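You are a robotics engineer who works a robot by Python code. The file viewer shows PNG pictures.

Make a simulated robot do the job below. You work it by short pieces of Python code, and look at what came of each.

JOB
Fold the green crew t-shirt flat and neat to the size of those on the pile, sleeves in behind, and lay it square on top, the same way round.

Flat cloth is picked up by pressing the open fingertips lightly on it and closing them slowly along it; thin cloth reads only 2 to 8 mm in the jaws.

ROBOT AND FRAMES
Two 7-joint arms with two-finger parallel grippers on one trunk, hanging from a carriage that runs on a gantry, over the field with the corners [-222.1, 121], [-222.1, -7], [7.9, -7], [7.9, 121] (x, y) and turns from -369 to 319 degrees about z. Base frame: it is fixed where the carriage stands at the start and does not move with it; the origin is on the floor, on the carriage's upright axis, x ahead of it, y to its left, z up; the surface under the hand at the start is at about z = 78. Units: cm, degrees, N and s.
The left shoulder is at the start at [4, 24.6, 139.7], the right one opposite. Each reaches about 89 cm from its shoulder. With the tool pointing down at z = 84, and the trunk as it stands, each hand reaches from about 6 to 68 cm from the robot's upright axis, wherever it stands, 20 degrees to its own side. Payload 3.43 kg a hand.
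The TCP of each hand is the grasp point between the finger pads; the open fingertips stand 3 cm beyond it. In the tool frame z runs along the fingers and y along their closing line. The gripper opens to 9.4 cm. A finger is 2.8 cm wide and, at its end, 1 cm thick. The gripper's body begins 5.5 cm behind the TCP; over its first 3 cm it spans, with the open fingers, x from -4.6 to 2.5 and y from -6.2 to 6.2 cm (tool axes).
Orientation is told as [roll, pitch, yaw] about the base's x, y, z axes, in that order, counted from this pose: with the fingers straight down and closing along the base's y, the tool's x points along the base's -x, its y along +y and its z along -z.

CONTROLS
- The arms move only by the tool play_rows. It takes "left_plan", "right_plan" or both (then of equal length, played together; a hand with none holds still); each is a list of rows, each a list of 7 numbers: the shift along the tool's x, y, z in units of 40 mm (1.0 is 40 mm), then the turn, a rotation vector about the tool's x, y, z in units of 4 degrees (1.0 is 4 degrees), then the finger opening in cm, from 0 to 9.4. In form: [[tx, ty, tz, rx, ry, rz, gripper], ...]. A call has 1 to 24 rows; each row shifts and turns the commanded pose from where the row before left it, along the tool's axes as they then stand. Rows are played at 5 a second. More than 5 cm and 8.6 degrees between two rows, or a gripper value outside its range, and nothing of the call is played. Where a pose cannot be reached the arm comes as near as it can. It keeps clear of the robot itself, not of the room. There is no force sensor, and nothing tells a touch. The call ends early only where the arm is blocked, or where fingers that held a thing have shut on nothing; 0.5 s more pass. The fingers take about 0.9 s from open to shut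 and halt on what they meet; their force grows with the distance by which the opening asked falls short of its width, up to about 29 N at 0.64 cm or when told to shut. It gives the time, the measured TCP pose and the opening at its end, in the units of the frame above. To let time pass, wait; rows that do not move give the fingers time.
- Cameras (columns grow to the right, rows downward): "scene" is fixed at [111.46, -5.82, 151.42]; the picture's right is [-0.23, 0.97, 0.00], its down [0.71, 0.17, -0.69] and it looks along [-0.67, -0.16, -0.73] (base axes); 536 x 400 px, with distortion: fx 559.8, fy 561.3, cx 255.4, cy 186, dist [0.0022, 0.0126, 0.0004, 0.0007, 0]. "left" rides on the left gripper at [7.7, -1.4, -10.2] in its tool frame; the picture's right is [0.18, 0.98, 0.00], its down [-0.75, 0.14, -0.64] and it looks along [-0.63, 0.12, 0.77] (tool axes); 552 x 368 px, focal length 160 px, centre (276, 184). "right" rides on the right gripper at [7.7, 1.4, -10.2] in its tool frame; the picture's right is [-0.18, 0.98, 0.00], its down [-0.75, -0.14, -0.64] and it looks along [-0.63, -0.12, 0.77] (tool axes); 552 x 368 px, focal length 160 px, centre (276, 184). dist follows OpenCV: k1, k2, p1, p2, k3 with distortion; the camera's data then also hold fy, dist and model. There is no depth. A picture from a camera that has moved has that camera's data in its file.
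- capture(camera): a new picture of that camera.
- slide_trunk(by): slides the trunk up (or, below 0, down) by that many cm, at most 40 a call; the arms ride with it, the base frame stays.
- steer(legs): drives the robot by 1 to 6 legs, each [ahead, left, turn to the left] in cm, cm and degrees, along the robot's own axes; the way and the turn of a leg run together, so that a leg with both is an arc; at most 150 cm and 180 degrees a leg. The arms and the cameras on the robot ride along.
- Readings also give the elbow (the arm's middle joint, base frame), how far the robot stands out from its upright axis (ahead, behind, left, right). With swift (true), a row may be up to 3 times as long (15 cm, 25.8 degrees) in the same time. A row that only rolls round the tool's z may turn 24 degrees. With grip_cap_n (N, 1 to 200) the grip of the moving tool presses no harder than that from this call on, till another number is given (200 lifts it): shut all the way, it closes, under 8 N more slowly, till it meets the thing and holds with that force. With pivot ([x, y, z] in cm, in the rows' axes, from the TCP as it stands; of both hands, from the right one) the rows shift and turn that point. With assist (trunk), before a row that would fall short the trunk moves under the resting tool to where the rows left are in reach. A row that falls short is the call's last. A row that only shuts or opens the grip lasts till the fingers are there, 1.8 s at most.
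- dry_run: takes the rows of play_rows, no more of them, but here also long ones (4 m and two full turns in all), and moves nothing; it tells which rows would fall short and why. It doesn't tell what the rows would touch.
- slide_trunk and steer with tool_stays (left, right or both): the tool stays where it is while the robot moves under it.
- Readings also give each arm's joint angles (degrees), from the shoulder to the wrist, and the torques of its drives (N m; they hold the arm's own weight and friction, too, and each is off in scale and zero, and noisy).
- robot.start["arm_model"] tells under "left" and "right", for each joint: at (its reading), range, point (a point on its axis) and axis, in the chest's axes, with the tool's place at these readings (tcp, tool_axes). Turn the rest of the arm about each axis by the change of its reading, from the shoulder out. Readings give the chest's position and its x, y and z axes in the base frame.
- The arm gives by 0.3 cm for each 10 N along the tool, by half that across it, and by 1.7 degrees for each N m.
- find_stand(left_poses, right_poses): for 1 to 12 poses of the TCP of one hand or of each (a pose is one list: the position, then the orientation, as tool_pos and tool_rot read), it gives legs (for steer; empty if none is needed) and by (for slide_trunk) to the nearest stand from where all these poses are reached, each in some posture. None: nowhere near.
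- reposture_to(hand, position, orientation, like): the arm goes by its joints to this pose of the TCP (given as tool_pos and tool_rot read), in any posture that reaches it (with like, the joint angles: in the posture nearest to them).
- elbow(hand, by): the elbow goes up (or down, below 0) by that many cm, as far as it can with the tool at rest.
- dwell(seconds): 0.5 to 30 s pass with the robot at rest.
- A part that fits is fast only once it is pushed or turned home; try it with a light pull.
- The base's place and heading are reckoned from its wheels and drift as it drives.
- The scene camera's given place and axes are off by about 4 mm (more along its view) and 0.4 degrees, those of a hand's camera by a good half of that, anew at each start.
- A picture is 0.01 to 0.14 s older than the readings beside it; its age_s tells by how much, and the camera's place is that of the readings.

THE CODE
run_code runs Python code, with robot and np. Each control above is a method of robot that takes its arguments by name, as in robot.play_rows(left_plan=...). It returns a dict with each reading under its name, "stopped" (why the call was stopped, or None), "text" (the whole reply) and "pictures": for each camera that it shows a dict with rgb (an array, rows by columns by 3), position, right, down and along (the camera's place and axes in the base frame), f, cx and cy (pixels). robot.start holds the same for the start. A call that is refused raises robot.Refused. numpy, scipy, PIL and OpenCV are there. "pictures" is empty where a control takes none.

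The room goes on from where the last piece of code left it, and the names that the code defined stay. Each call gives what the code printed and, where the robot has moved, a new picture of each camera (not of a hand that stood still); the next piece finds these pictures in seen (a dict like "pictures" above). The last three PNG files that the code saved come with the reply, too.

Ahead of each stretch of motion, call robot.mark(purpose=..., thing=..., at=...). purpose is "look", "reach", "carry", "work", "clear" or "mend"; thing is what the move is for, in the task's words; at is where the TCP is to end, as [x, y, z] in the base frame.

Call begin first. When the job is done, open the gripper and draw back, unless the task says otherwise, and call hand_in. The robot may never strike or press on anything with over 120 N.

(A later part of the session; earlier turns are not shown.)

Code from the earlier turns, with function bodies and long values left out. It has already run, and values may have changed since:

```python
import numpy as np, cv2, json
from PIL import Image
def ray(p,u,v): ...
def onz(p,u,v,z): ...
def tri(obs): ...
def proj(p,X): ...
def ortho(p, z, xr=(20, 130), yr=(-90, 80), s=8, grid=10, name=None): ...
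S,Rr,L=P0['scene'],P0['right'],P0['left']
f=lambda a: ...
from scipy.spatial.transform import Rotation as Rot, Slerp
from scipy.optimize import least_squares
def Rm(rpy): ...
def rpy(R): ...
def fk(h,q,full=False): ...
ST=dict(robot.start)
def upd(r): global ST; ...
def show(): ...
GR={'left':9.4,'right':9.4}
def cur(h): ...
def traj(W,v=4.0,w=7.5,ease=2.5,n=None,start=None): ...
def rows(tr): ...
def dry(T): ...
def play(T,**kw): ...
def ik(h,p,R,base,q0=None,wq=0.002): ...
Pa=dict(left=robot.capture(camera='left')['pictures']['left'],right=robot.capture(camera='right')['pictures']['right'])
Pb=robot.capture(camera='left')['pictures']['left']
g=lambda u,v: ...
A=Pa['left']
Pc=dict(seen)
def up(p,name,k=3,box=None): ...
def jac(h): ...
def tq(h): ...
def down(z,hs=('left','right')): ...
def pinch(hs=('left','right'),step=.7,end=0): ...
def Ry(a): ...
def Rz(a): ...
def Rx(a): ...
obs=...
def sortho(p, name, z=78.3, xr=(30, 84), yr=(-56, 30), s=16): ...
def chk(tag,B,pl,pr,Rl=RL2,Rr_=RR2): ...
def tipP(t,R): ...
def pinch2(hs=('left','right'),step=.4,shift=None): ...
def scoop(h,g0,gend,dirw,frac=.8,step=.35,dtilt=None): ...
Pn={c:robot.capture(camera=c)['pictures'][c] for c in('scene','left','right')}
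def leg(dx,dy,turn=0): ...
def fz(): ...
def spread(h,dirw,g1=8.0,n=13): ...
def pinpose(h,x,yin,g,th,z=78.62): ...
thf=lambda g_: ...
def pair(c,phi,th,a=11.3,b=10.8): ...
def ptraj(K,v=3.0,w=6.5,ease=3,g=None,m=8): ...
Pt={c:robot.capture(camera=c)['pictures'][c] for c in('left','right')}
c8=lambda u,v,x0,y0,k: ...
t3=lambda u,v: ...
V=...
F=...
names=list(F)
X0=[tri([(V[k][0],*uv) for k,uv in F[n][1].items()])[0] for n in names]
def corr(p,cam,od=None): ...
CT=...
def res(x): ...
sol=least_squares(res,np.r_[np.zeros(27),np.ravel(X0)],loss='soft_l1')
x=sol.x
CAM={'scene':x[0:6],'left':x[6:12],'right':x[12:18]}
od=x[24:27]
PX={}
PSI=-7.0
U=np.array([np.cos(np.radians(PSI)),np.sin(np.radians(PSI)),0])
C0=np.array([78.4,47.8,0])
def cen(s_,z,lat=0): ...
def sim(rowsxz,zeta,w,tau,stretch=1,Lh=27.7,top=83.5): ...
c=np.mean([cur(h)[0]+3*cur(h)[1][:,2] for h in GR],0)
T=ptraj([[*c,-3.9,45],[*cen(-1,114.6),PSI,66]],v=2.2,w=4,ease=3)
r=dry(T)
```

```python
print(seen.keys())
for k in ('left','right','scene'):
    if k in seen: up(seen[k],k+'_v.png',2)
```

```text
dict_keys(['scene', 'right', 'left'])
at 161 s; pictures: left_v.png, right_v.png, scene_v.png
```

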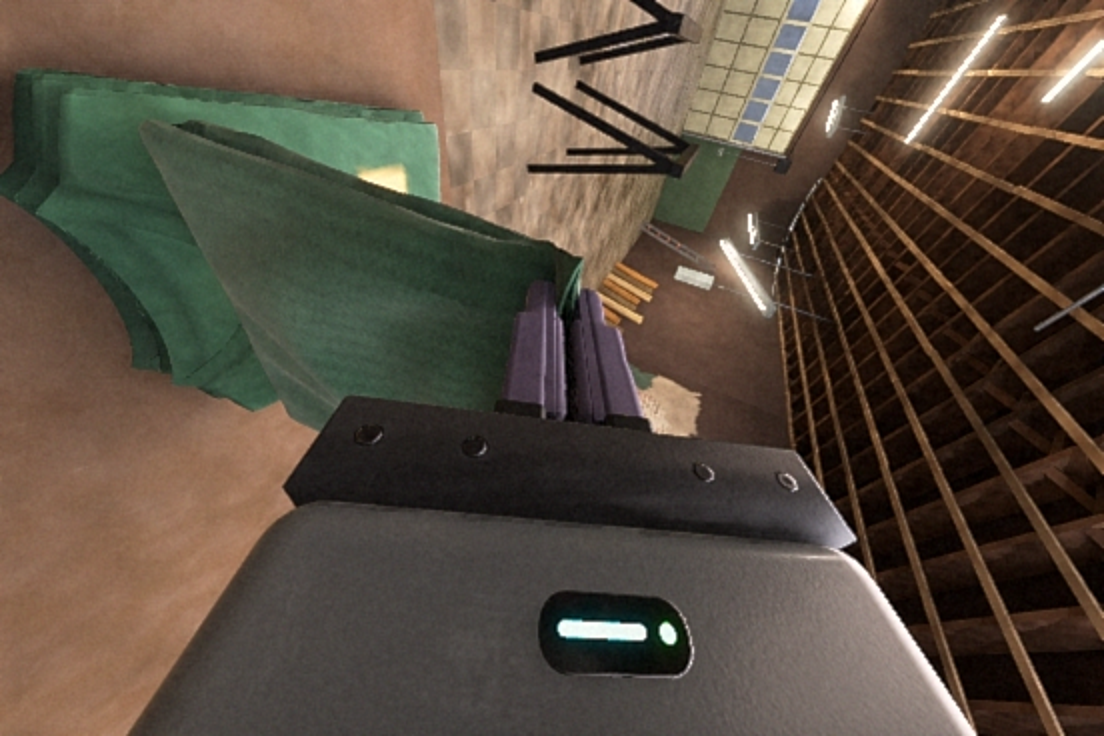

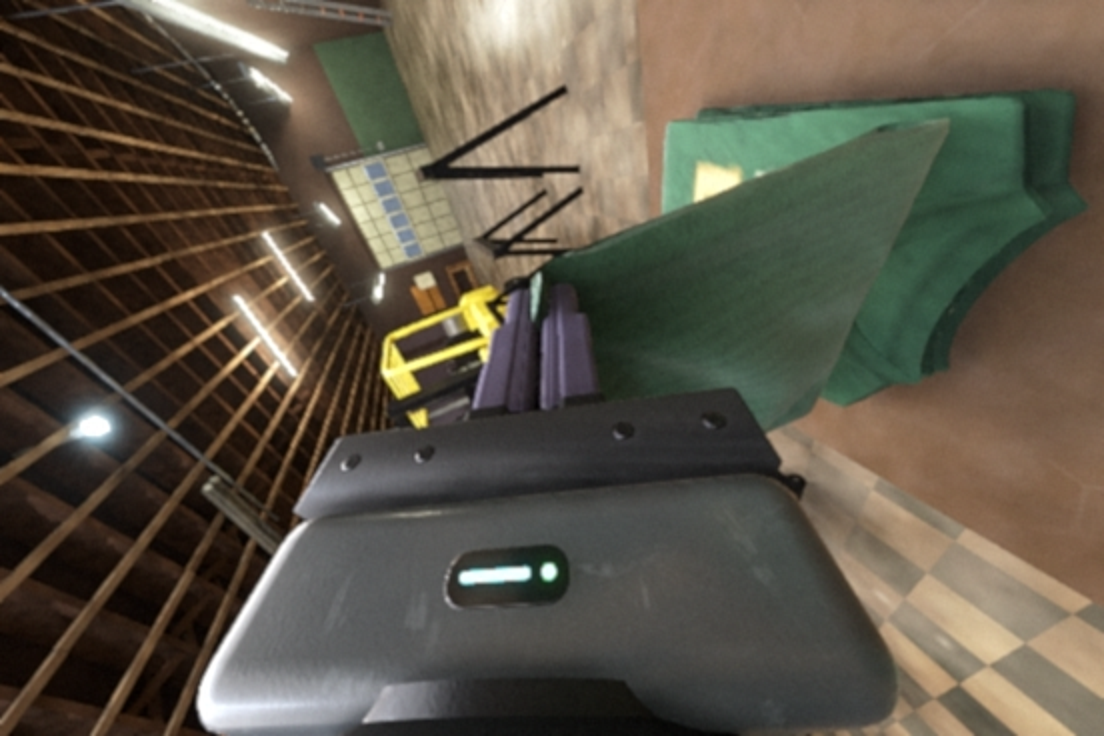

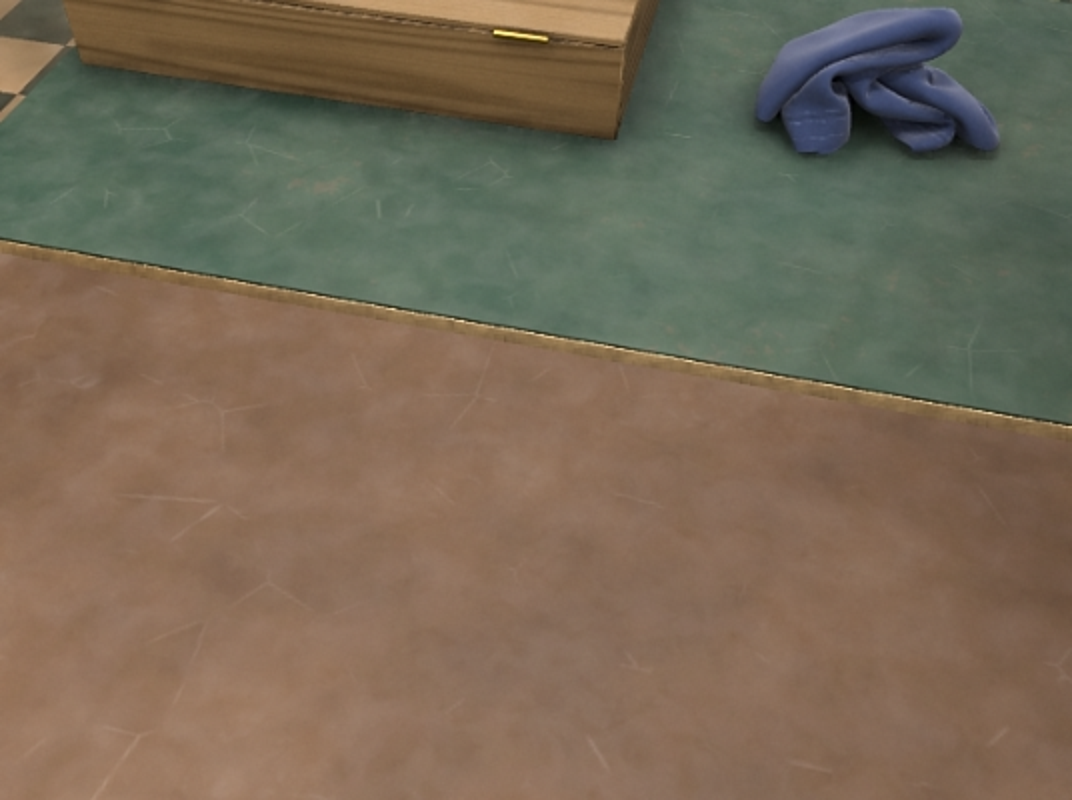

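```python
def mk(K,g=0):
    T={h:[(cur(h)[0],cur(h)[1],GR[h])] for h in ('left','right')}
    for k in K:
        s_,z,th=k[:3];lat=k[3] if len(k)>3 else 0;ph=k[4] if len(k)>4 else PSI
        p=pair(cen(s_,z,lat),ph,th)
        for h in T: T[h].append((p[h][0],p[h][1],g))
    return T
K=[(9.5,114.5,73),(19.5,114,80),(21.5,110,82),(20.8,106,81),(18.5,102.5,78),(16,100,75),(14.3,98.6,73),(13.5,98,72)]
T=mk(K);r=dry(T)
base=(7.34,49.95,-3.8,124.65)
for h in T:
    q=None
    for p,R,g in T[h]:
        q,e1,e2,el=ik(h,p,R,base,q);print(h,p.round(1),q,e1,e2,el)
for zeta in (.1,.25,.4):
    for w in (6.5,7.3,8.5):
        print(zeta,w,[sim([(-1,114.6)]+[k[:2] for k in K],zeta,w,.125,st) for st in (1,1.3,1.7)])
```

```text
8 rows; dry: every row is in reach
left [ 76.   59.5 115.9] [ 105.   37. -102.  102.  -46.  -45.   48.] 0.0 0.0 [ 42.  90. 132.]
left [ 86.4  58.2 115.4] [ 103.   28. -111.   80.  -23.  -39.   34.] 0.0 0.0 [ 45.  85. 131.]
left [ 96.2  57.  114.5] [  95.   12. -116.   47.   -8.  -26.   29.] 0.0 0.0 [ 47.  76. 126.]
left [ 98.2  56.8 110.4] [  88.    5. -118.   30.   -1.  -20.   28.] 0.0 0.0 [ 47.  72. 122.]
left [ 97.5  56.8 106.5] [  84.    4. -119.   29.    1.  -21.   28.] 0.0 0.0 [ 47.  72. 120.]
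left [ 95.2  57.1 103.1] [  85.    9. -119.   41.   -0.  -26.   28.] 0.0 0.0 [ 47.  75. 120.]
left [ 92.8  57.4 100.8] [  86.   13. -119.   50.   -2.  -30.   28.] 0.0 0.0 [ 47.  77. 121.]
left [91.1 57.6 99.5] [  86.   16. -119.   55.   -3.  -33.   29.] 0.0 0.0 [ 46.  79. 121.]
left [90.3 57.7 98.9] [  86.   17. -119.   58.   -4.  -34.   29.] 0.0 0.0 [ 46.  79. 121.]
right [ 73.3  37.6 115.8] [ 125.   13. -127.   99.  -53.  -36.   86.] 0.0 0.0 [ 38.  18. 142.]
right [ 83.7  36.3 115.4] [ 118.    6. -135.   77.  -36.  -35.   74.] 0.0 0.0 [ 41.  21. 139.]
right [ 93.5  35.1 114.5] [ 104.   -3. -142.   45.  -21.  -27.   65.] 0.0 0.0 [ 43.  26. 130.]
right [ 95.5  34.8 110.4] [  93.   -7. -144.   28.  -16.  -24.   62.] 0.0 0.0 [ 44.  29. 124.]
right [ 94.8  34.9 106.5] [  90.   -7. -145.   28.  -15.  -26.   62.] 0.0 0.0 [ 43.  29. 122.]
right [ 92.5  35.2 103.1] [  92.   -4. -144.   39.  -17.  -30.   64.] 0.0 0.0 [ 44.  27. 123.]
right [ 90.1  35.5 100.8] [  94.   -2. -143.   48.  -19.  -34.   66.] 0.0 0.0 [ 44.  26. 125.]
right [88.4 35.7 99.5] [  95.   -1. -142.   53.  -20.  -35.   67.] 0.0 0.0 [ 44.  25. 125.]
right [87.7 35.8 98.9] [  96.   -0. -142.   55.  -21.  -36.   68.] 0.0 0.0 [ 44.  25. 126.]
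0.1 6.5 [(np.float64(0.81), np.float64(26.7), np.float64(26.7)), (np.float64(0.97), np.float64(26.3), np.float64(26.3)), (np.float64(1.16), np.float64(23.3), np.float64(23.5))]
0.1 7.3 [(np.float64(0.84), np.float64(28.3), np.float64(28.3)), (np.float64(0.96), np.float64(25.7), np.float64(25.8)), (np.float64(1.15), np.float64(22.0), np.float64(22.5))]
0.1 8.5 [(np.float64(0.83), np.float64(27.6), np.float64(27.9)), (np.float64(0.94), np.float64(23.8), np.float64(24.4)), (np.float64(1.14), np.float64(20.9), np.float64(21.0))]
0.25 6.5 [(np.float64(0.78), np.float64(23.4), np.float64(23.4)), (np.float64(0.94), np.float64(24.1), np.float64(24.1)), (np.float64(1.15), np.float64(22.8), np.float64(22.8))]
0.25 7.3 [(np.float64(0.79), np.float64(24.8), np.float64(24.8)), (np.float64(0.94), np.float64(24.1), np.float64(24.1)), (np.float64(1.15), np.float64(22.3), np.float64(22.3))]
0.25 8.5 [(np.float64(0.8), np.float64(25.3), np.float64(25.3)), (np.float64(0.94), np.float64(23.3), np.float64(23.4)), (np.float64(1.15), np.float64(21.7), np.float64(21.7))]
0.4 6.5 [(np.float64(0.77), np.float64(21.9), np.float64(21.9)), (np.float64(0.93), np.float64(22.8), np.float64(22.8)), (np.float64(1.15), np.float64(22.3), np.float64(22.3))]
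0.4 7.3 [(np.float64(0.77), np.float64(22.8), np.float64(22.8)), (np.float64(0.93), np.float64(23.0), np.float64(23.0)), (np.float64(1.15), np.float64(22.2), np.float64(22.2))]
0.4 8.5 [(np.float64(0.78), np.float64(23.5), np.float64(23.5)), (np.float64(0.93), np.float64(22.8), np.float64(22.8)), (np.float64(1.15), np.float64(21.9), np.float64(21.9))]
at 162 s; pictures: scene
```

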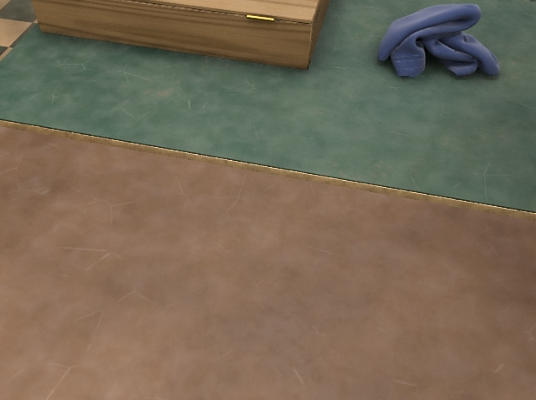

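```python
import itertools
def simv(P,zeta,w,tau,stretch,Lh=27.7,top=83.5):
    P=np.array(P,float);n=len(zeta);dt=.004;ts=np.arange(0,2.2,dt)
    Us=[]
    for st in stretch:
        dur=np.full(len(P)-1,.2);dur[1:3]*=st;dur[0]*=max(1,st*.75);tt=np.r_[0,np.cumsum(dur)]
        Us.append(np.stack([np.interp(ts,tt,P[:,0]),np.interp(ts,tt,P[:,1])],1))
    Us=np.array(Us);b=np.tile(P[0],(n,1));vb=np.zeros((n,2));th=np.zeros(n);om=np.zeros(n);out=np.full(n,np.nan);Le=981/w**2
    for i in range(len(ts)):
        acc=(Us[:,i]-b)/tau**2-2*vb/tau;vb+=acc*dt;b+=vb*dt
        om+=(-(981+acc[:,1])/Le*np.sin(th)-acc[:,0]/Le*np.cos(th)-2*zeta*w*om)*dt;th+=om*dt
        xb,zb=b[:,0]+Lh*np.sin(th),b[:,1]-Lh*np.cos(th);m=np.isnan(out)&(zb<top);out[m]=xb[m]
        if not np.isnan(out).any(): break
    return out
PS=np.array(list(itertools.product((.1,.25,.4),(6.5,7.3,8.5),(1,1.3))))
res=[]
for s1 in (8,10,12):
  for s2 in (17.5,19.5):
    for z2 in (114,115.5):
      for z3 in (110,111.5,113):
        for z4 in (105,107,109):
            P=[(-1,114.6),(s1,114.8),(s2,z2),(21.8,z3),(21.5,z4),(19.5,z4-3.5),(16.5,100.5),(14.3,98.6)]
            o=simv(P,PS[:,0],PS[:,1],.125,PS[:,2]);res.append((o.mean().round(2),o.min().round(1),o.max().round(1),s1,s2,z2,z3,z4))
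res.sort(reverse=True)
for x in res[:15]:print([float(a) for a in x])
for s_,z,th in [(21.8,113,84),(22.3,111.5,84),(22.5,109,84),(22.3,107,84),(19.5,115.5,81)]:
    p=pair(cen(s_,z),PSI,th);print(s_,z,[ik(h,*p[h],base,q0=[88,5,-118,30,-1,-20,28] if h=='left' else [93,-7,-144,28,-16,-24,62]) for h in p])
```

```text
[25.63, 23.6, 29.3, 8.0, 19.5, 114.0, 113.0, 105.0]
[25.59, 23.6, 29.2, 8.0, 19.5, 115.5, 113.0, 105.0]
[25.48, 23.2, 29.0, 8.0, 19.5, 114.0, 113.0, 107.0]
[25.44, 23.4, 29.0, 8.0, 19.5, 114.0, 111.5, 107.0]
[25.41, 23.1, 29.0, 8.0, 19.5, 115.5, 111.5, 105.0]
[25.39, 23.5, 28.8, 8.0, 19.5, 115.5, 111.5, 107.0]
[25.38, 22.9, 28.9, 8.0, 19.5, 115.5, 113.0, 107.0]
[25.35, 22.7, 29.0, 8.0, 19.5, 114.0, 111.5, 105.0]
[25.26, 22.7, 28.9, 10.0, 19.5, 114.0, 113.0, 105.0]
[25.24, 23.0, 28.7, 8.0, 19.5, 114.0, 110.0, 109.0]
[25.21, 22.5, 28.8, 10.0, 19.5, 115.5, 113.0, 105.0]
[25.2, 23.4, 28.6, 8.0, 19.5, 115.5, 110.0, 109.0]
[25.18, 22.8, 28.8, 8.0, 19.5, 114.0, 111.5, 109.0]
[25.18, 22.7, 28.7, 8.0, 19.5, 115.5, 110.0, 107.0]
[25.14, 23.2, 28.7, 10.0, 19.5, 115.5, 111.5, 105.0]
21.8 113 [(array([  90.,    5., -118.,   31.,   -1.,  -21.,   28.]), np.float64(0.0), np.float64(0.0), array([ 47.,  72., 123.])), (array([  96.,   -6., -144.,   30.,  -16.,  -25.,   62.]), np.float64(0.0), np.float64(0.0), array([ 44.,  29., 126.]))]
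22.3 111.5 [(array([  87.,    2., -118.,   24.,   -0.,  -18.,   28.]), np.float64(0.0), np.float64(0.0), array([ 47.,  70., 121.])), (array([  91.,   -8., -144.,   22.,  -15.,  -22.,   61.]), np.float64(0.0), np.float64(0.0), array([ 43.,  30., 123.]))]
22.5 109 [(array([  82.,   -4., -125.,   10.,    1.,  -12.,   34.]), np.float64(0.14), np.float64(0.1), array([ 46.,  67., 118.])), (array([  82.,   -9., -123.,   11.,   -6.,  -22.,   35.]), np.float64(0.05), np.float64(0.1), array([ 43.,  31., 119.]))]
22.3 107 [(array([  81.,   -5., -134.,   10.,    1.,  -13.,   43.]), np.float64(0.35), np.float64(0.2), array([ 45.,  67., 117.])), (array([  80.,   -9., -117.,   10.,   -2.,  -23.,   27.]), np.float64(0.22), np.float64(0.2), array([ 42.,  31., 117.]))]
19.5 115.5 [(array([  96.,   12., -116.,   47.,   -8.,  -26.,   29.]), np.float64(0.0), np.float64(0.0), array([ 47.,  77., 127.])), (array([ 105.,   -2., -141.,   45.,  -22.,  -28.,   65.]), np.float64(0.0), np.float64(0.0), array([ 43.,  26., 131.]))]
at 162 s; pictures: none, as the robot has not moved
```

```python
K=[(8,114.6,73),(19.3,114.3,80),(21.6,112.3,83),(21.1,106.5,82),(19.2,102.8,79),(16.6,100.3,76),(14.7,98.8,73.5),(14,98.3,72.5)]
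T=mk(K);r=dry(T)
if 'short' not in r['text']:
    robot.mark(purpose='carry',thing='green crew t-shirt',at=[float(x) for x in T['left'][-1][0]])
    t_=ST['time_s'];r=play(T,swift=True);print(r['text'][:600]);show()
    for k in ('left','right'):
        p=robot.capture(camera=k)['pictures'][k];globals()['L1_'+k]=p;up(p,k+'_v.png',2)
```

```text
8 rows; dry: every row is in reach
left err [ 0.05 -0.02  0.06] rot 0.7 grip 0.8
right err [ 0.12 -0.04  0.08] rot 0.5 grip 0.72
time_s: 164.6
left_tool_pos: [90.88, 57.64, 99.26]
left_tool_rot: [73.1, -0.3, -96.8]
left_grip_width: 0.8
left_joint angles: [85.0, 16.6, -116.9, 56.1, -2.3, -33.3, 26.6]
left_joint torques: [25.23, 0.99, 7.63, -2.04, 1.79, -0.49, -0.11]
left_elbow: [46.4, 79.1, 120.3]
right_tool_pos: [88.26, 35.68, 99.28]
right_tool_rot: [-72.6, -0.2, 82.6]
right_grip_width: 0.72
right_joint angles: [87.2, 8.5, -119.6, 54.4, -13.8, -41.9, 39.7]
right_joint torques: [26.33, 0.43, 7.28, -3.8, 1.12, -0.64, 0.1]
right_elbow: [43.3, 20.6, 121.4]
left joints allow a turn about the tool's z of: [230.0, -290.0]
righ
time_s 164.6
stopped None
left_tool_pos [90.88, 57.64, 99.26]
left_tool_rot [73.1, -0.3, -96.8]
left_grip_width 0.8
left_joint angles [85.0, 16.6, -116.9, 56.1, -2.3, -33.3, 26.6]
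left_elbow [46.4, 79.1, 120.3]
right_tool_pos [88.26, 35.68, 99.28]
right_tool_rot [-72.6, -0.2, 82.6]
right_grip_width 0.72
right_joint angles [87.2, 8.5, -119.6, 54.4, -13.8, -41.9, 39.7]
right_elbow [43.3, 20.6, 121.4]
robot x, y, heading [7.36, 50.09, -3.8]
chest position [7.35, 49.97, 124.63]
at 165 s; pictures: scene, right, left, left_v.png, right_v.png
```

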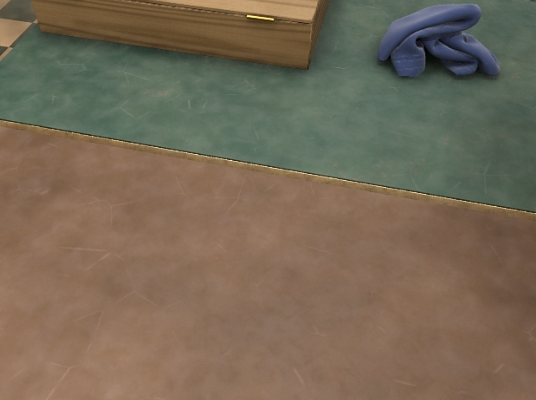

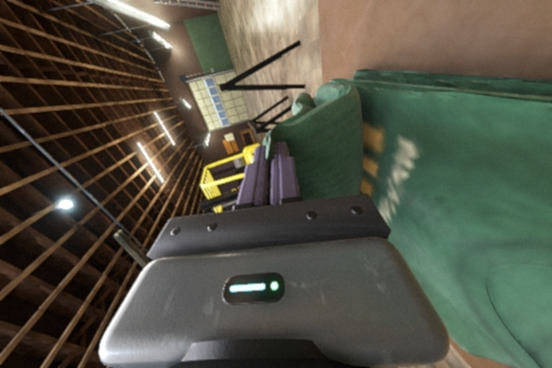

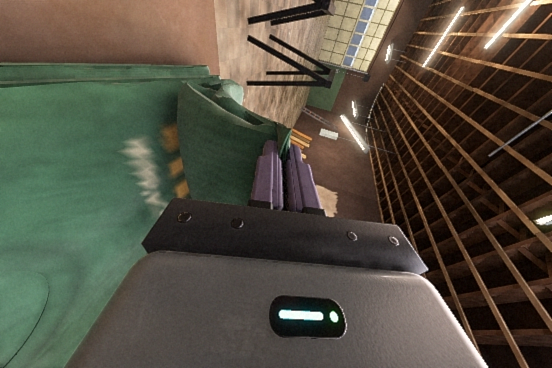

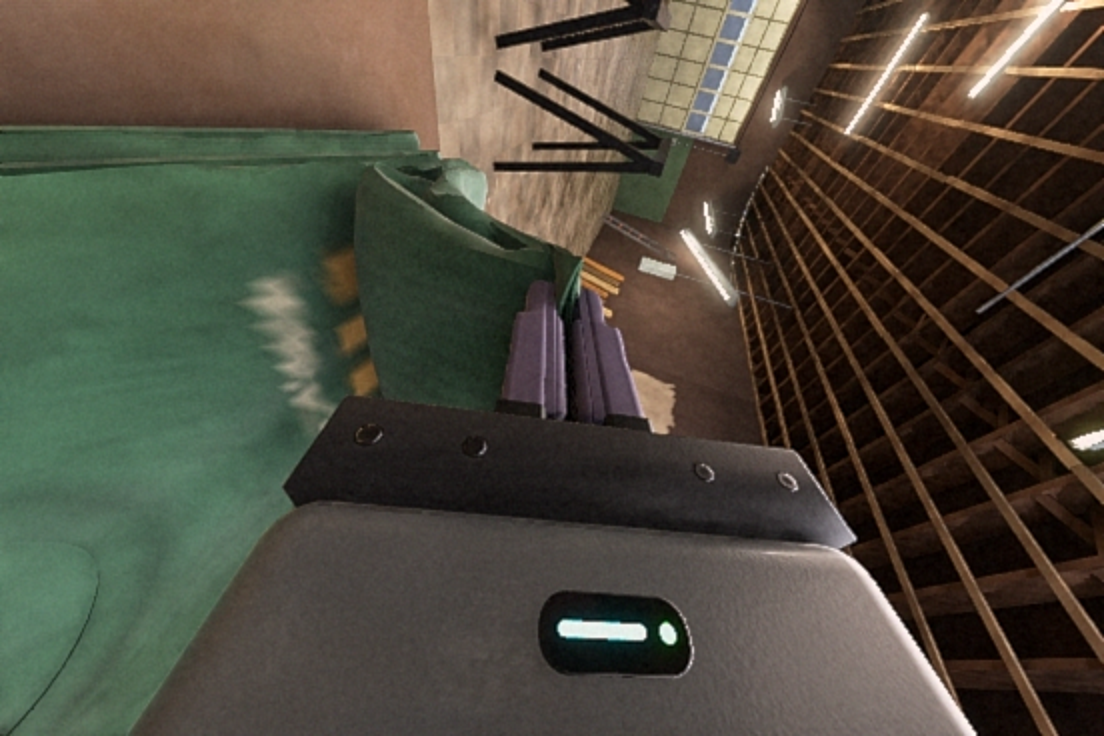

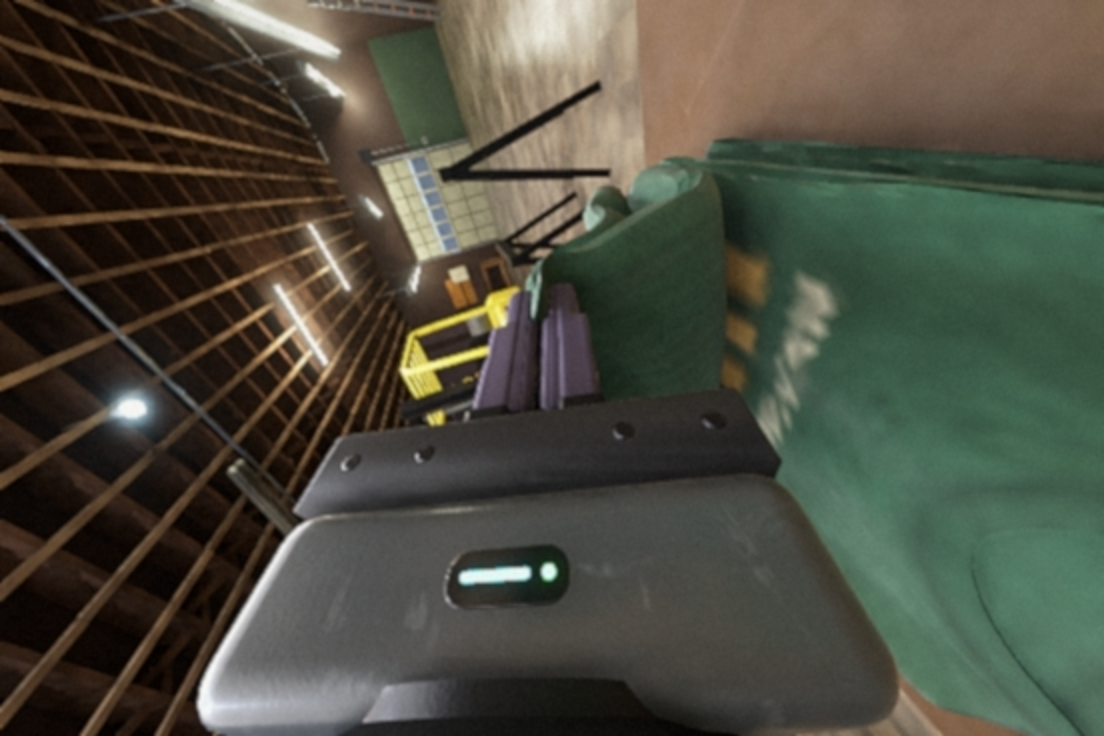

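```python
from PIL import ImageDraw
V=np.array([-U[1],U[0],0])
def ann(p,h,box,k,name,lat):
    q=corr(p,CAM[h]);im=Image.fromarray(p['rgb'][box[1]:box[3],box[0]:box[2]]).resize(((box[2]-box[0])*k,(box[3]-box[1])*k),Image.BICUBIC);im0=im.copy();d=ImageDraw.Draw(im)
    for z,c in ((83.5,'yellow'),(86.5,'cyan'),(89.5,'magenta')):
        for s_ in (12,16,20,24,28,32):
            u,v=proj(q,cen(s_,z,lat));x,y=(float(u)+.5-box[0])*k,(float(v)+.5-box[1])*k
            d.ellipse([x-2,y-2,x+2,y+2],fill=c);d.text((x+3,y-12),str(s_),fill=c)
    out=Image.new('RGB',(im.width,im.height*2));out.paste(im0,(0,0));out.paste(im,(0,im.height));out.save(name)
ann(L1_left,'left',(160,50,310,150),6,'a.png',13.5)
ann(L1_right,'right',(250,55,400,155),6,'b.png',-13.5)
```

```text
at 165 s; pictures: a.png, b.png
```

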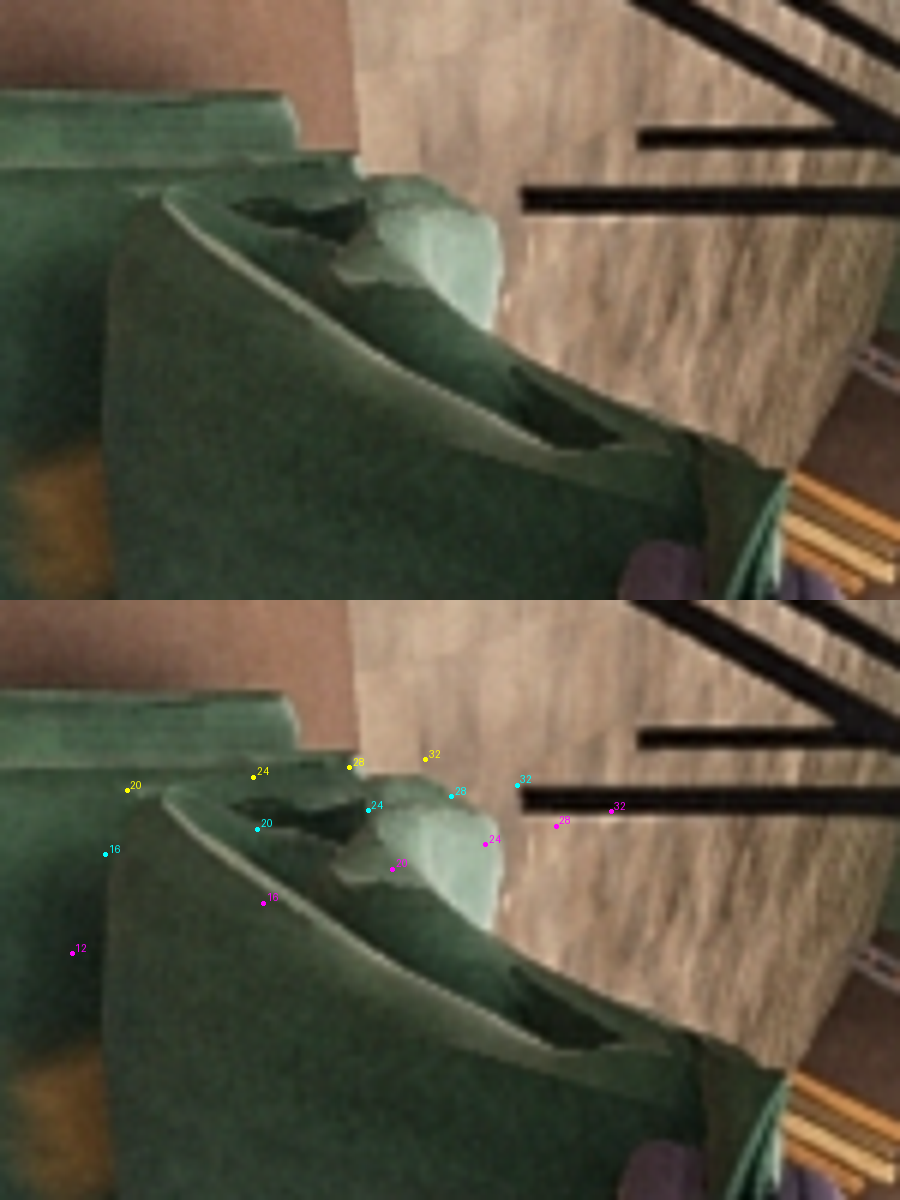

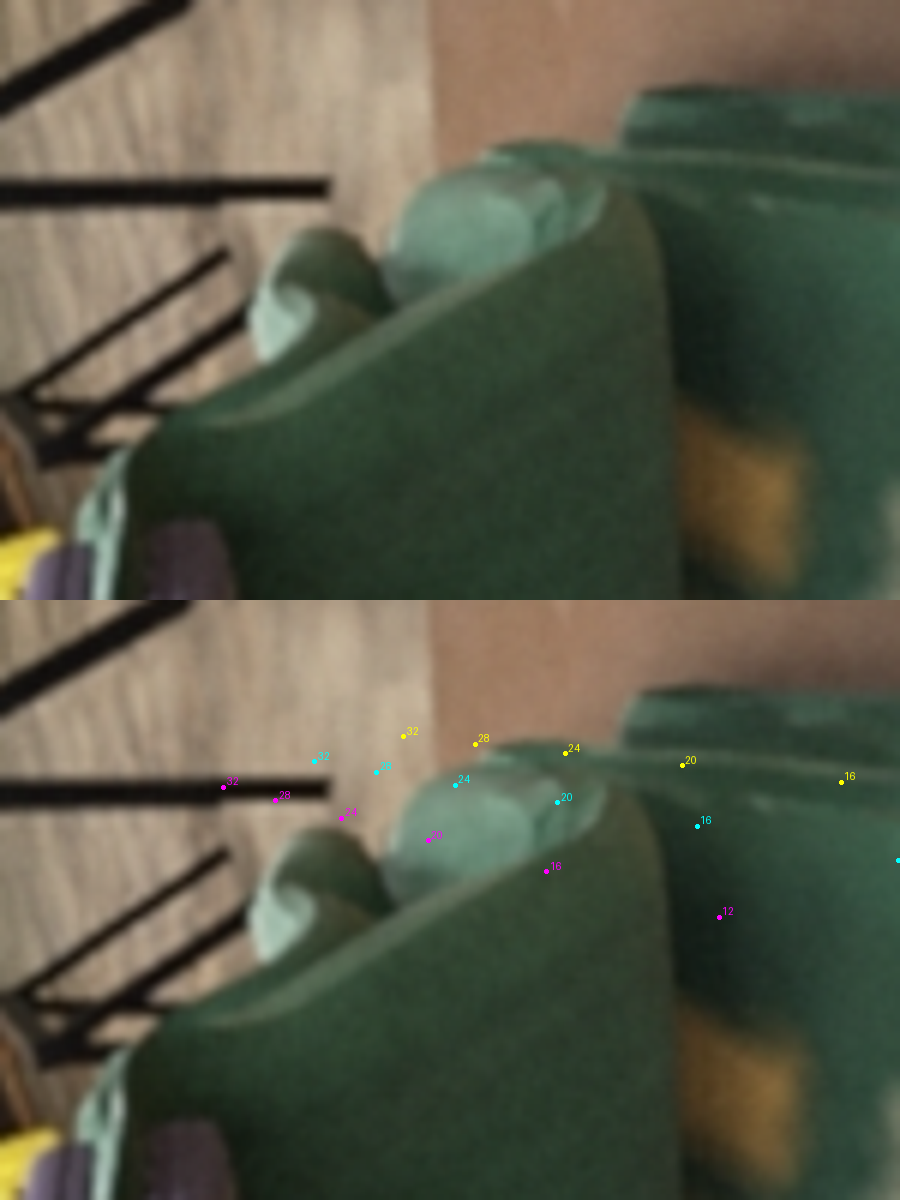

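```python
def pk(s_,z,th,lat=0,ph=PSI): return [*cen(s_,z,lat),ph,th]
T=ptraj([pk(14,98.3,72.5),pk(9.5,95,70),pk(4.8,91.5,68)],v=2.2,w=5,ease=2.5,g=0)
r=dry(T)
if 'short' not in r['text']:
    robot.mark(purpose='carry',thing='green crew t-shirt',at=[float(x) for x in T['left'][-1][0]])
    r=play(T);show()
    for k in ('left','right'):
        p=robot.capture(camera=k)['pictures'][k];globals()['L2_'+k]=p
    ann(L2_left,'left',(170,60,320,160),6,'a.png',13.5)
    ann(L2_right,'right',(240,60,390,160),6,'b.png',-13.5)
```

```text
8 rows; dry: every row is in reach
left err [-0.02  0.01  0.02] rot 0.4 grip 0.8
right err [-0.04 -0.01 -0.07] rot 0.4 grip 0.72
time_s 167.3
stopped None
left_tool_pos [81.76, 58.78, 92.64]
left_tool_rot [67.8, 0.0, -97.3]
left_grip_width 0.8
left_joint angles [84.0, 25.5, -120.7, 77.3, -0.3, -44.5, 26.4]
left_elbow [45.1, 84.4, 119.8]
right_tool_pos [79.05, 36.82, 92.55]
right_tool_rot [-67.8, 0.1, 83.3]
right_grip_width 0.72
right_joint angles [85.6, 15.4, -121.4, 75.0, -15.4, -54.2, 43.7]
right_elbow [42.4, 16.6, 120.5]
robot x, y, heading [7.36, 50.09, -3.8]
chest position [7.35, 49.97, 124.69]
at 168 s; pictures: scene, right, left, a.png, b.png
```

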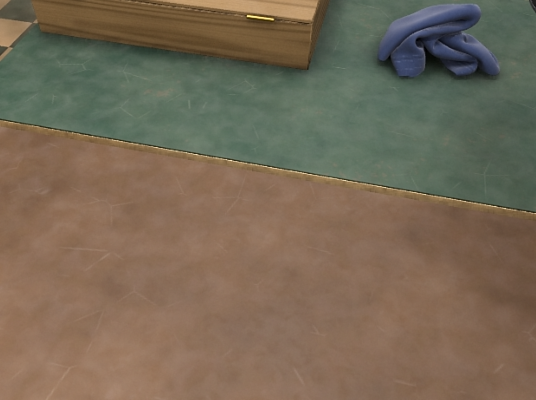

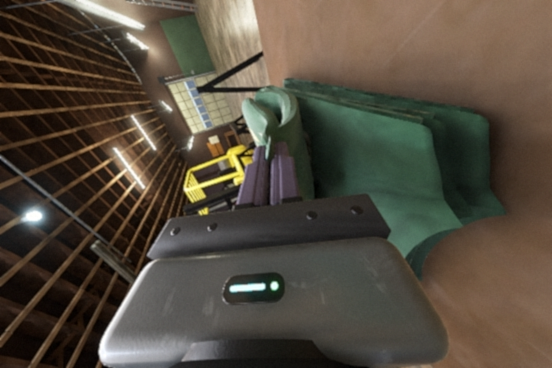

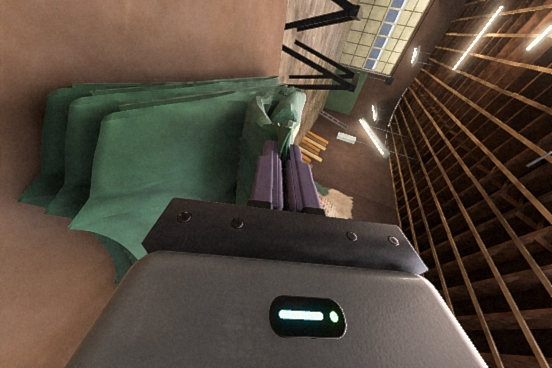

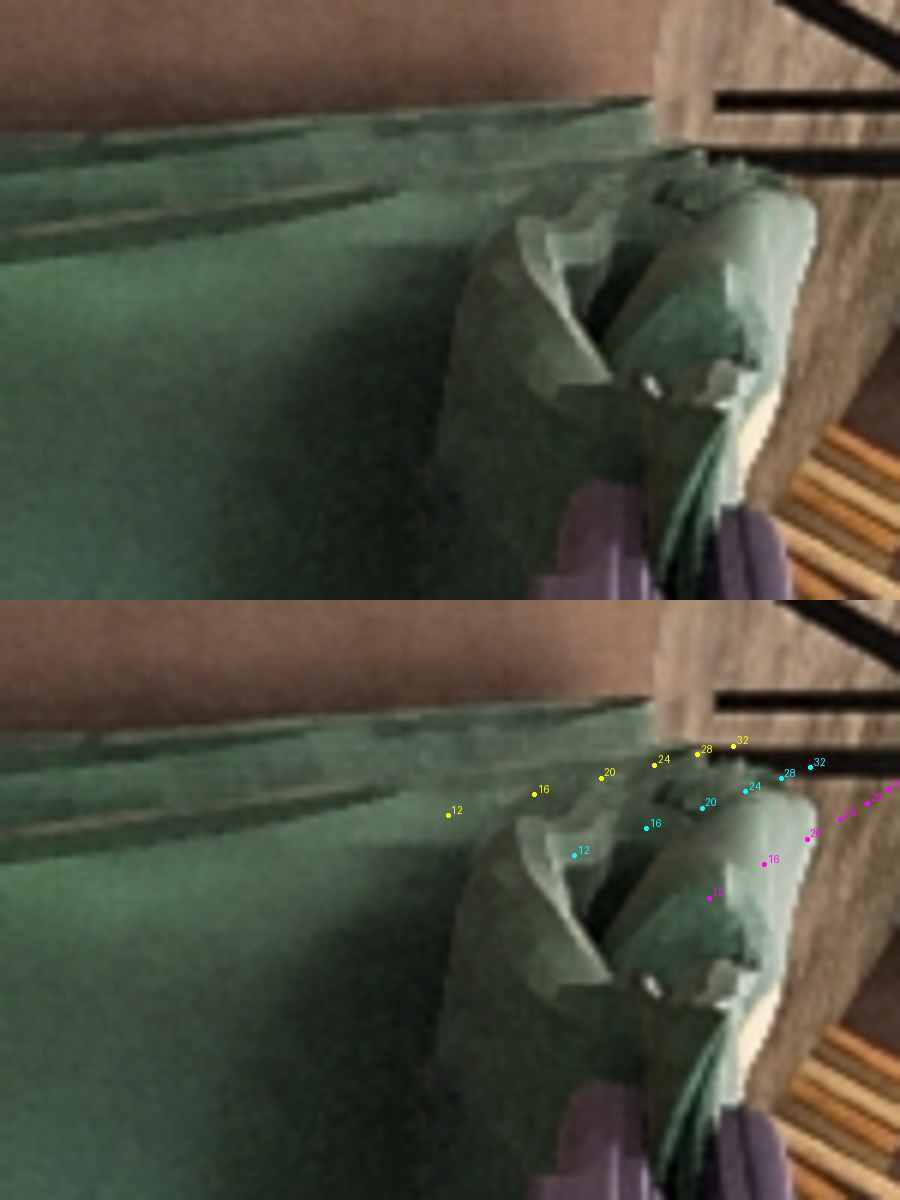

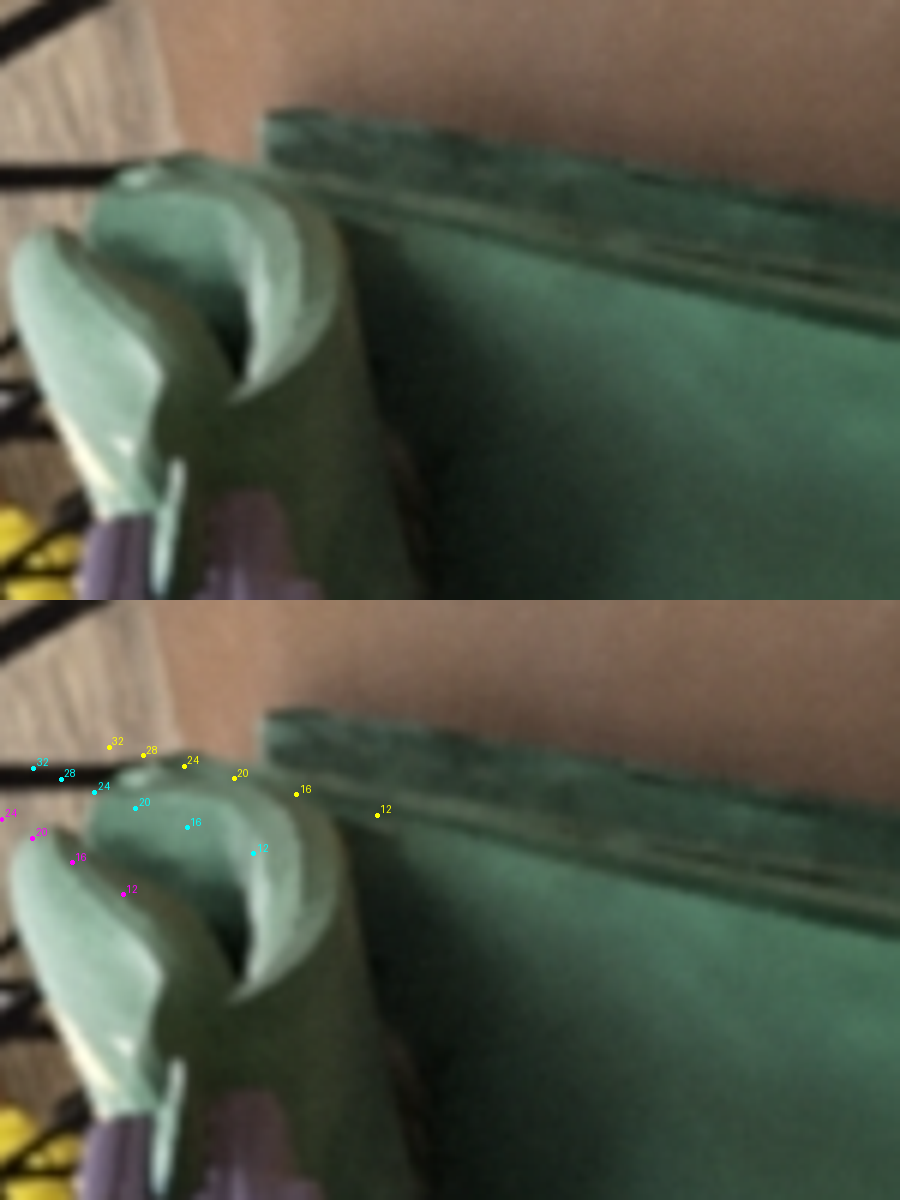

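```python
t0={h:tq(h) for h in GR}
T=ptraj([pk(4.8,91.5,68),pk(1.8,88.6,66),pk(0,85.8,64)],v=1.6,w=4,ease=2.5,g=0)
r=dry(T)
if 'short' not in r['text']:
    robot.mark(purpose='carry',thing='green crew t-shirt',at=[float(x) for x in T['left'][-1][0]])
    r=play(T);show();fz()
    for k in ('left','right'):
        p=robot.capture(camera=k)['pictures'][k];globals()['L3_'+k]=p
    ann(L3_left,'left',(200,70,350,170),6,'a.png',13.5)
    ann(L3_right,'right',(210,70,360,170),6,'b.png',-13.5)
```

```text
7 rows; dry: every row is in reach
left err [-0.04 -0.01 -0.02] rot 0.2 grip 0.8
right err [0.   0.07 0.02] rot 0.4 grip 0.72
time_s 169.6
stopped None
left_tool_pos [77.06, 59.33, 87.1]
left_tool_rot [63.9, 0.1, -96.8]
left_grip_width 0.8
left_joint angles [80.8, 26.7, -123.7, 82.0, 1.7, -48.4, 26.9]
left_elbow [44.5, 85.1, 117.9]
right_tool_pos [74.41, 37.48, 87.14]
right_tool_rot [-64.3, 0.2, 82.9]
right_grip_width 0.72
right_joint angles [81.7, 15.7, -122.8, 79.0, -15.6, -58.3, 46.0]
right_elbow [41.9, 16.4, 118.2]
robot x, y, heading [7.36, 50.09, -3.8]
chest position [7.34, 49.98, 124.65]
left [77.06 59.33 87.1 ] 0.8 Fz 2.7
right [74.41 37.48 87.14] 0.72 Fz 1.7
at 170 s; pictures: scene, right, left, a.png, b.png
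```

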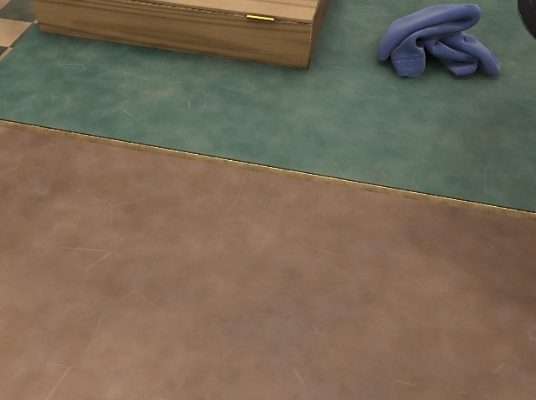

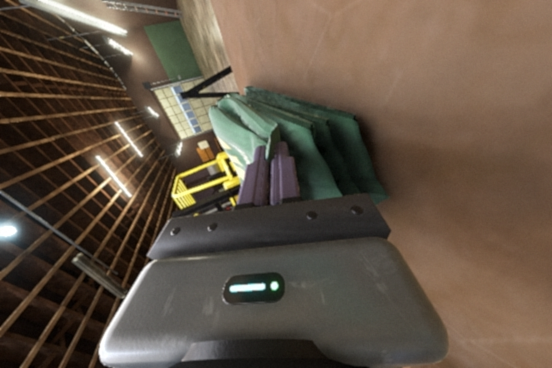

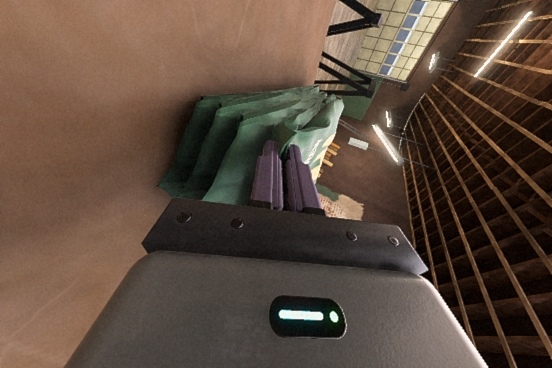

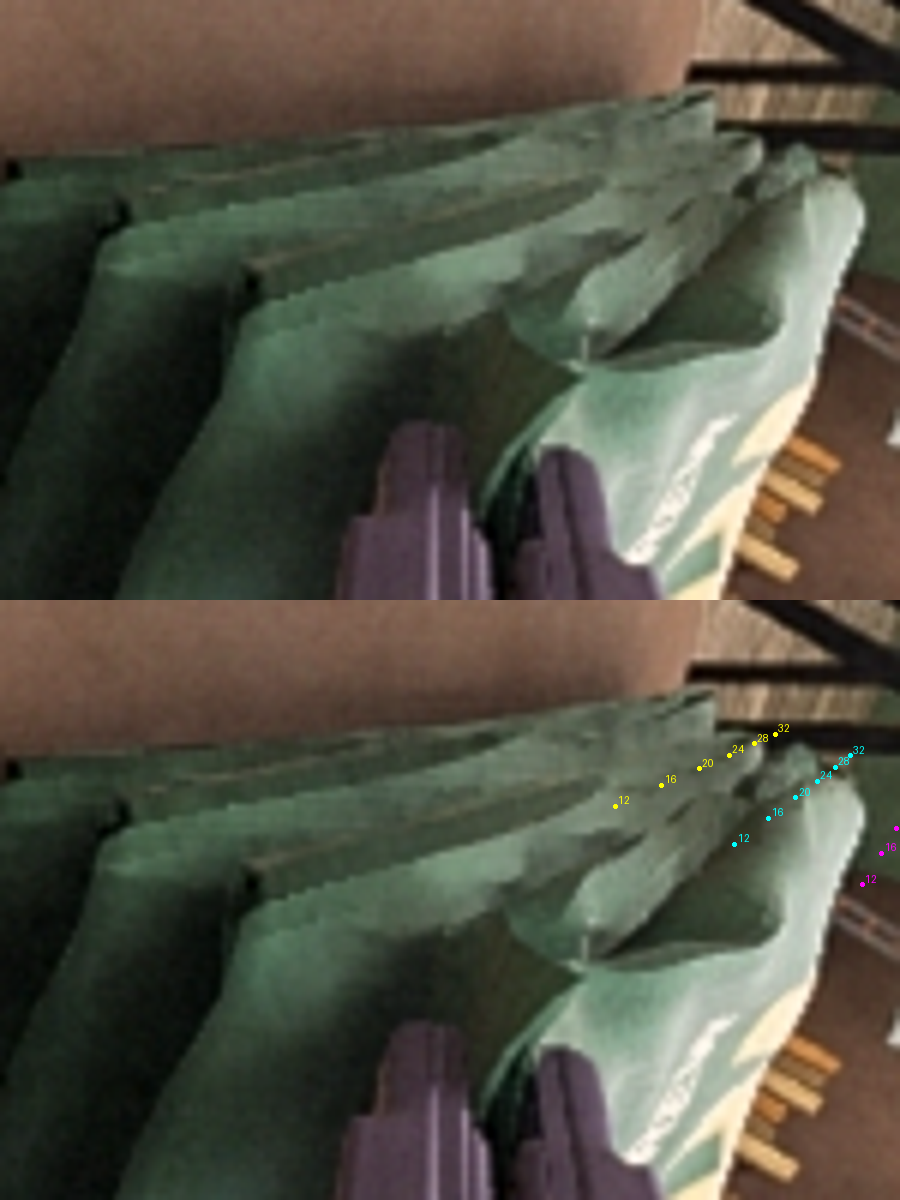

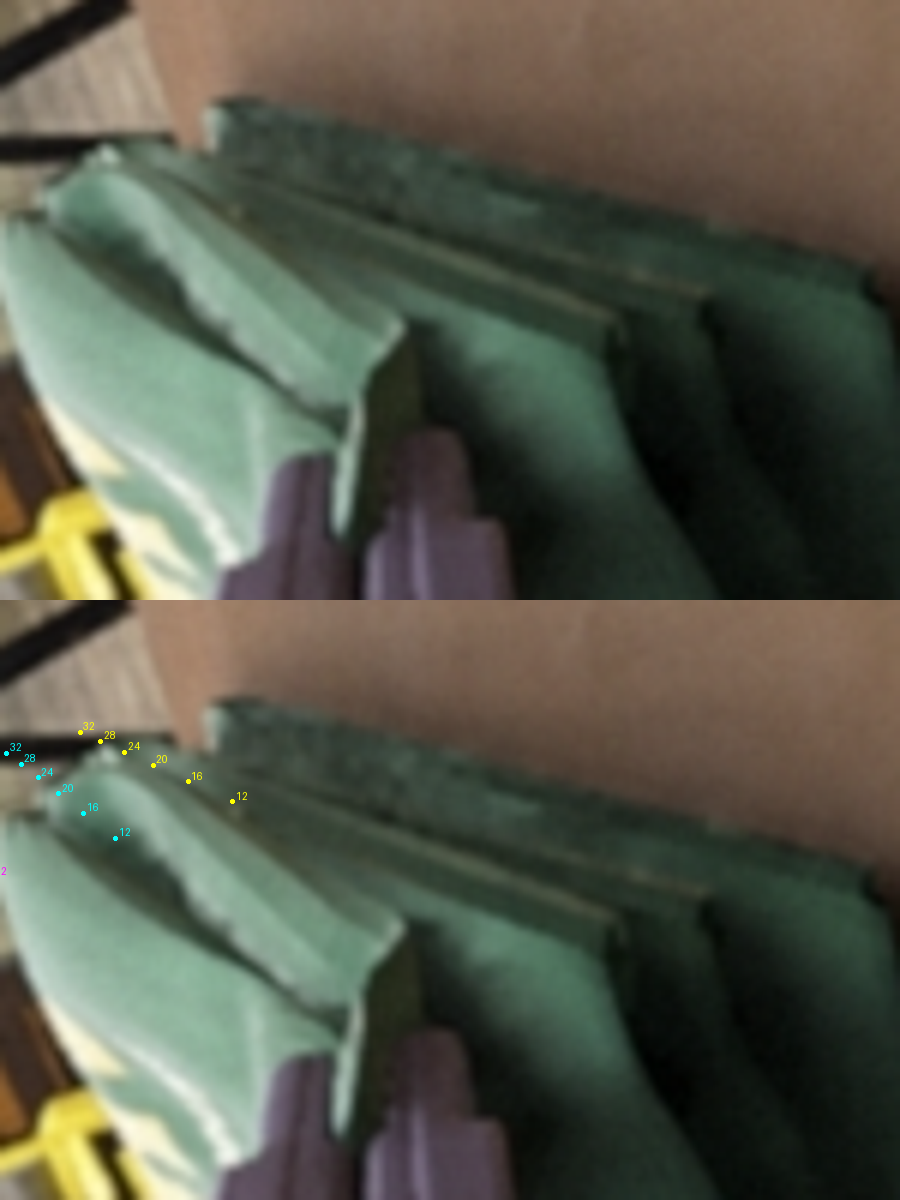

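```python
def sl(P): d=np.array(P)-C0;return np.round([d@U,d@V,P[2]],1)
def tri2(obs):
    A=np.zeros((3,3));b=np.zeros(3);R_=[]
    for p,h,u,v in obs:
        o,d=ray(corr(p,CAM[h]),u,v);d=d/np.linalg.norm(d);M=np.eye(3)-np.outer(d,d);A+=M;b+=M@o;R_.append((o,M))
    X=np.linalg.solve(A,b);return X,[round(float(np.linalg.norm(M@(X-o))),2) for o,M in R_]
z6=lambda x,y,bx,by:(bx+x/6-.5,by+y/6-.5)
for nm,obs in {'left fold':[(L1_left,'left',*z6(415,177,160,50)),(L2_left,'left',*z6(738,163,170,60)),(L3_left,'left',*z6(800,148,200,70))],
 'left pile corner':[(L1_left,'left',*z6(358,155,160,50)),(L2_left,'left',*z6(700,150,170,60)),(L3_left,'left',*z6(758,138,200,70))],
 'right fold':[(L1_right,'right',*z6(480,170,250,55)),(L2_right,'right',*z6(128,178,240,60)),(L3_right,'right',*z6(100,155,210,70))],
 'right pile corner':[(L1_right,'right',*z6(485,150,250,55)),(L2_right,'right',*z6(165,158,240,60)),(L3_right,'right',*z6(125,143,210,70))]}.items():
    X,e=tri2(obs);print(nm,sl(X),e)
for k in ('neckR','neckL','shR','shL','farR','farL'):print(k,sl(PX[k]))
for p,h in ((L1_left,'left'),(L2_left,'left'),(L3_left,'left'),(L3_right,'right')):print(h,sl(corr(p,CAM[h])['position']))
def rot_up(p,h,box,k):
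    im=Image.fromarray(p['rgb'][box[1]:box[3],box[0]:box[2]]).resize(((box[2]-box[0])*k,(box[3]-box[1])*k),Image.LANCZOS)
    return im.rotate(90 if h=='left' else -90,expand=True)
a=rot_up(L3_left,'left',(240,75,360,215),6);b=rot_up(L3_right,'right',(195,75,315,215),6)
o=Image.new('RGB',(a.width+b.width,a.height));o.paste(a,(0,0));o.paste(b,(a.width,0));o.save('a.png')
```

```text
left fold [28.8 13.6 84.9] [0.08, 0.2, 0.15]
left pile corner [28.5 13.7 83.4] [0.09, 0.09, 0.04]
right fold [ 27.  -13.2  84.1] [0.14, 0.37, 0.28]
right pile corner [ 29.2 -13.1  82.4] [0.02, 0.05, 0.03]
neckR [-6.7 -7.3 82.2]
neckL [-6.7  7.7 81.9]
shR [ -2.8 -13.6  83.7]
shL [-3.  13.6 83.3]
farR [ 28.1 -13.5  83.2]
farL [28.2 13.5 83.5]
left [  1.1  18.6 100.7]
left [-7.9 18.7 95.1]
left [-12.4  18.6  90.3]
right [-13.3 -18.6  90.2]
at 170 s; pictures: a.png
```

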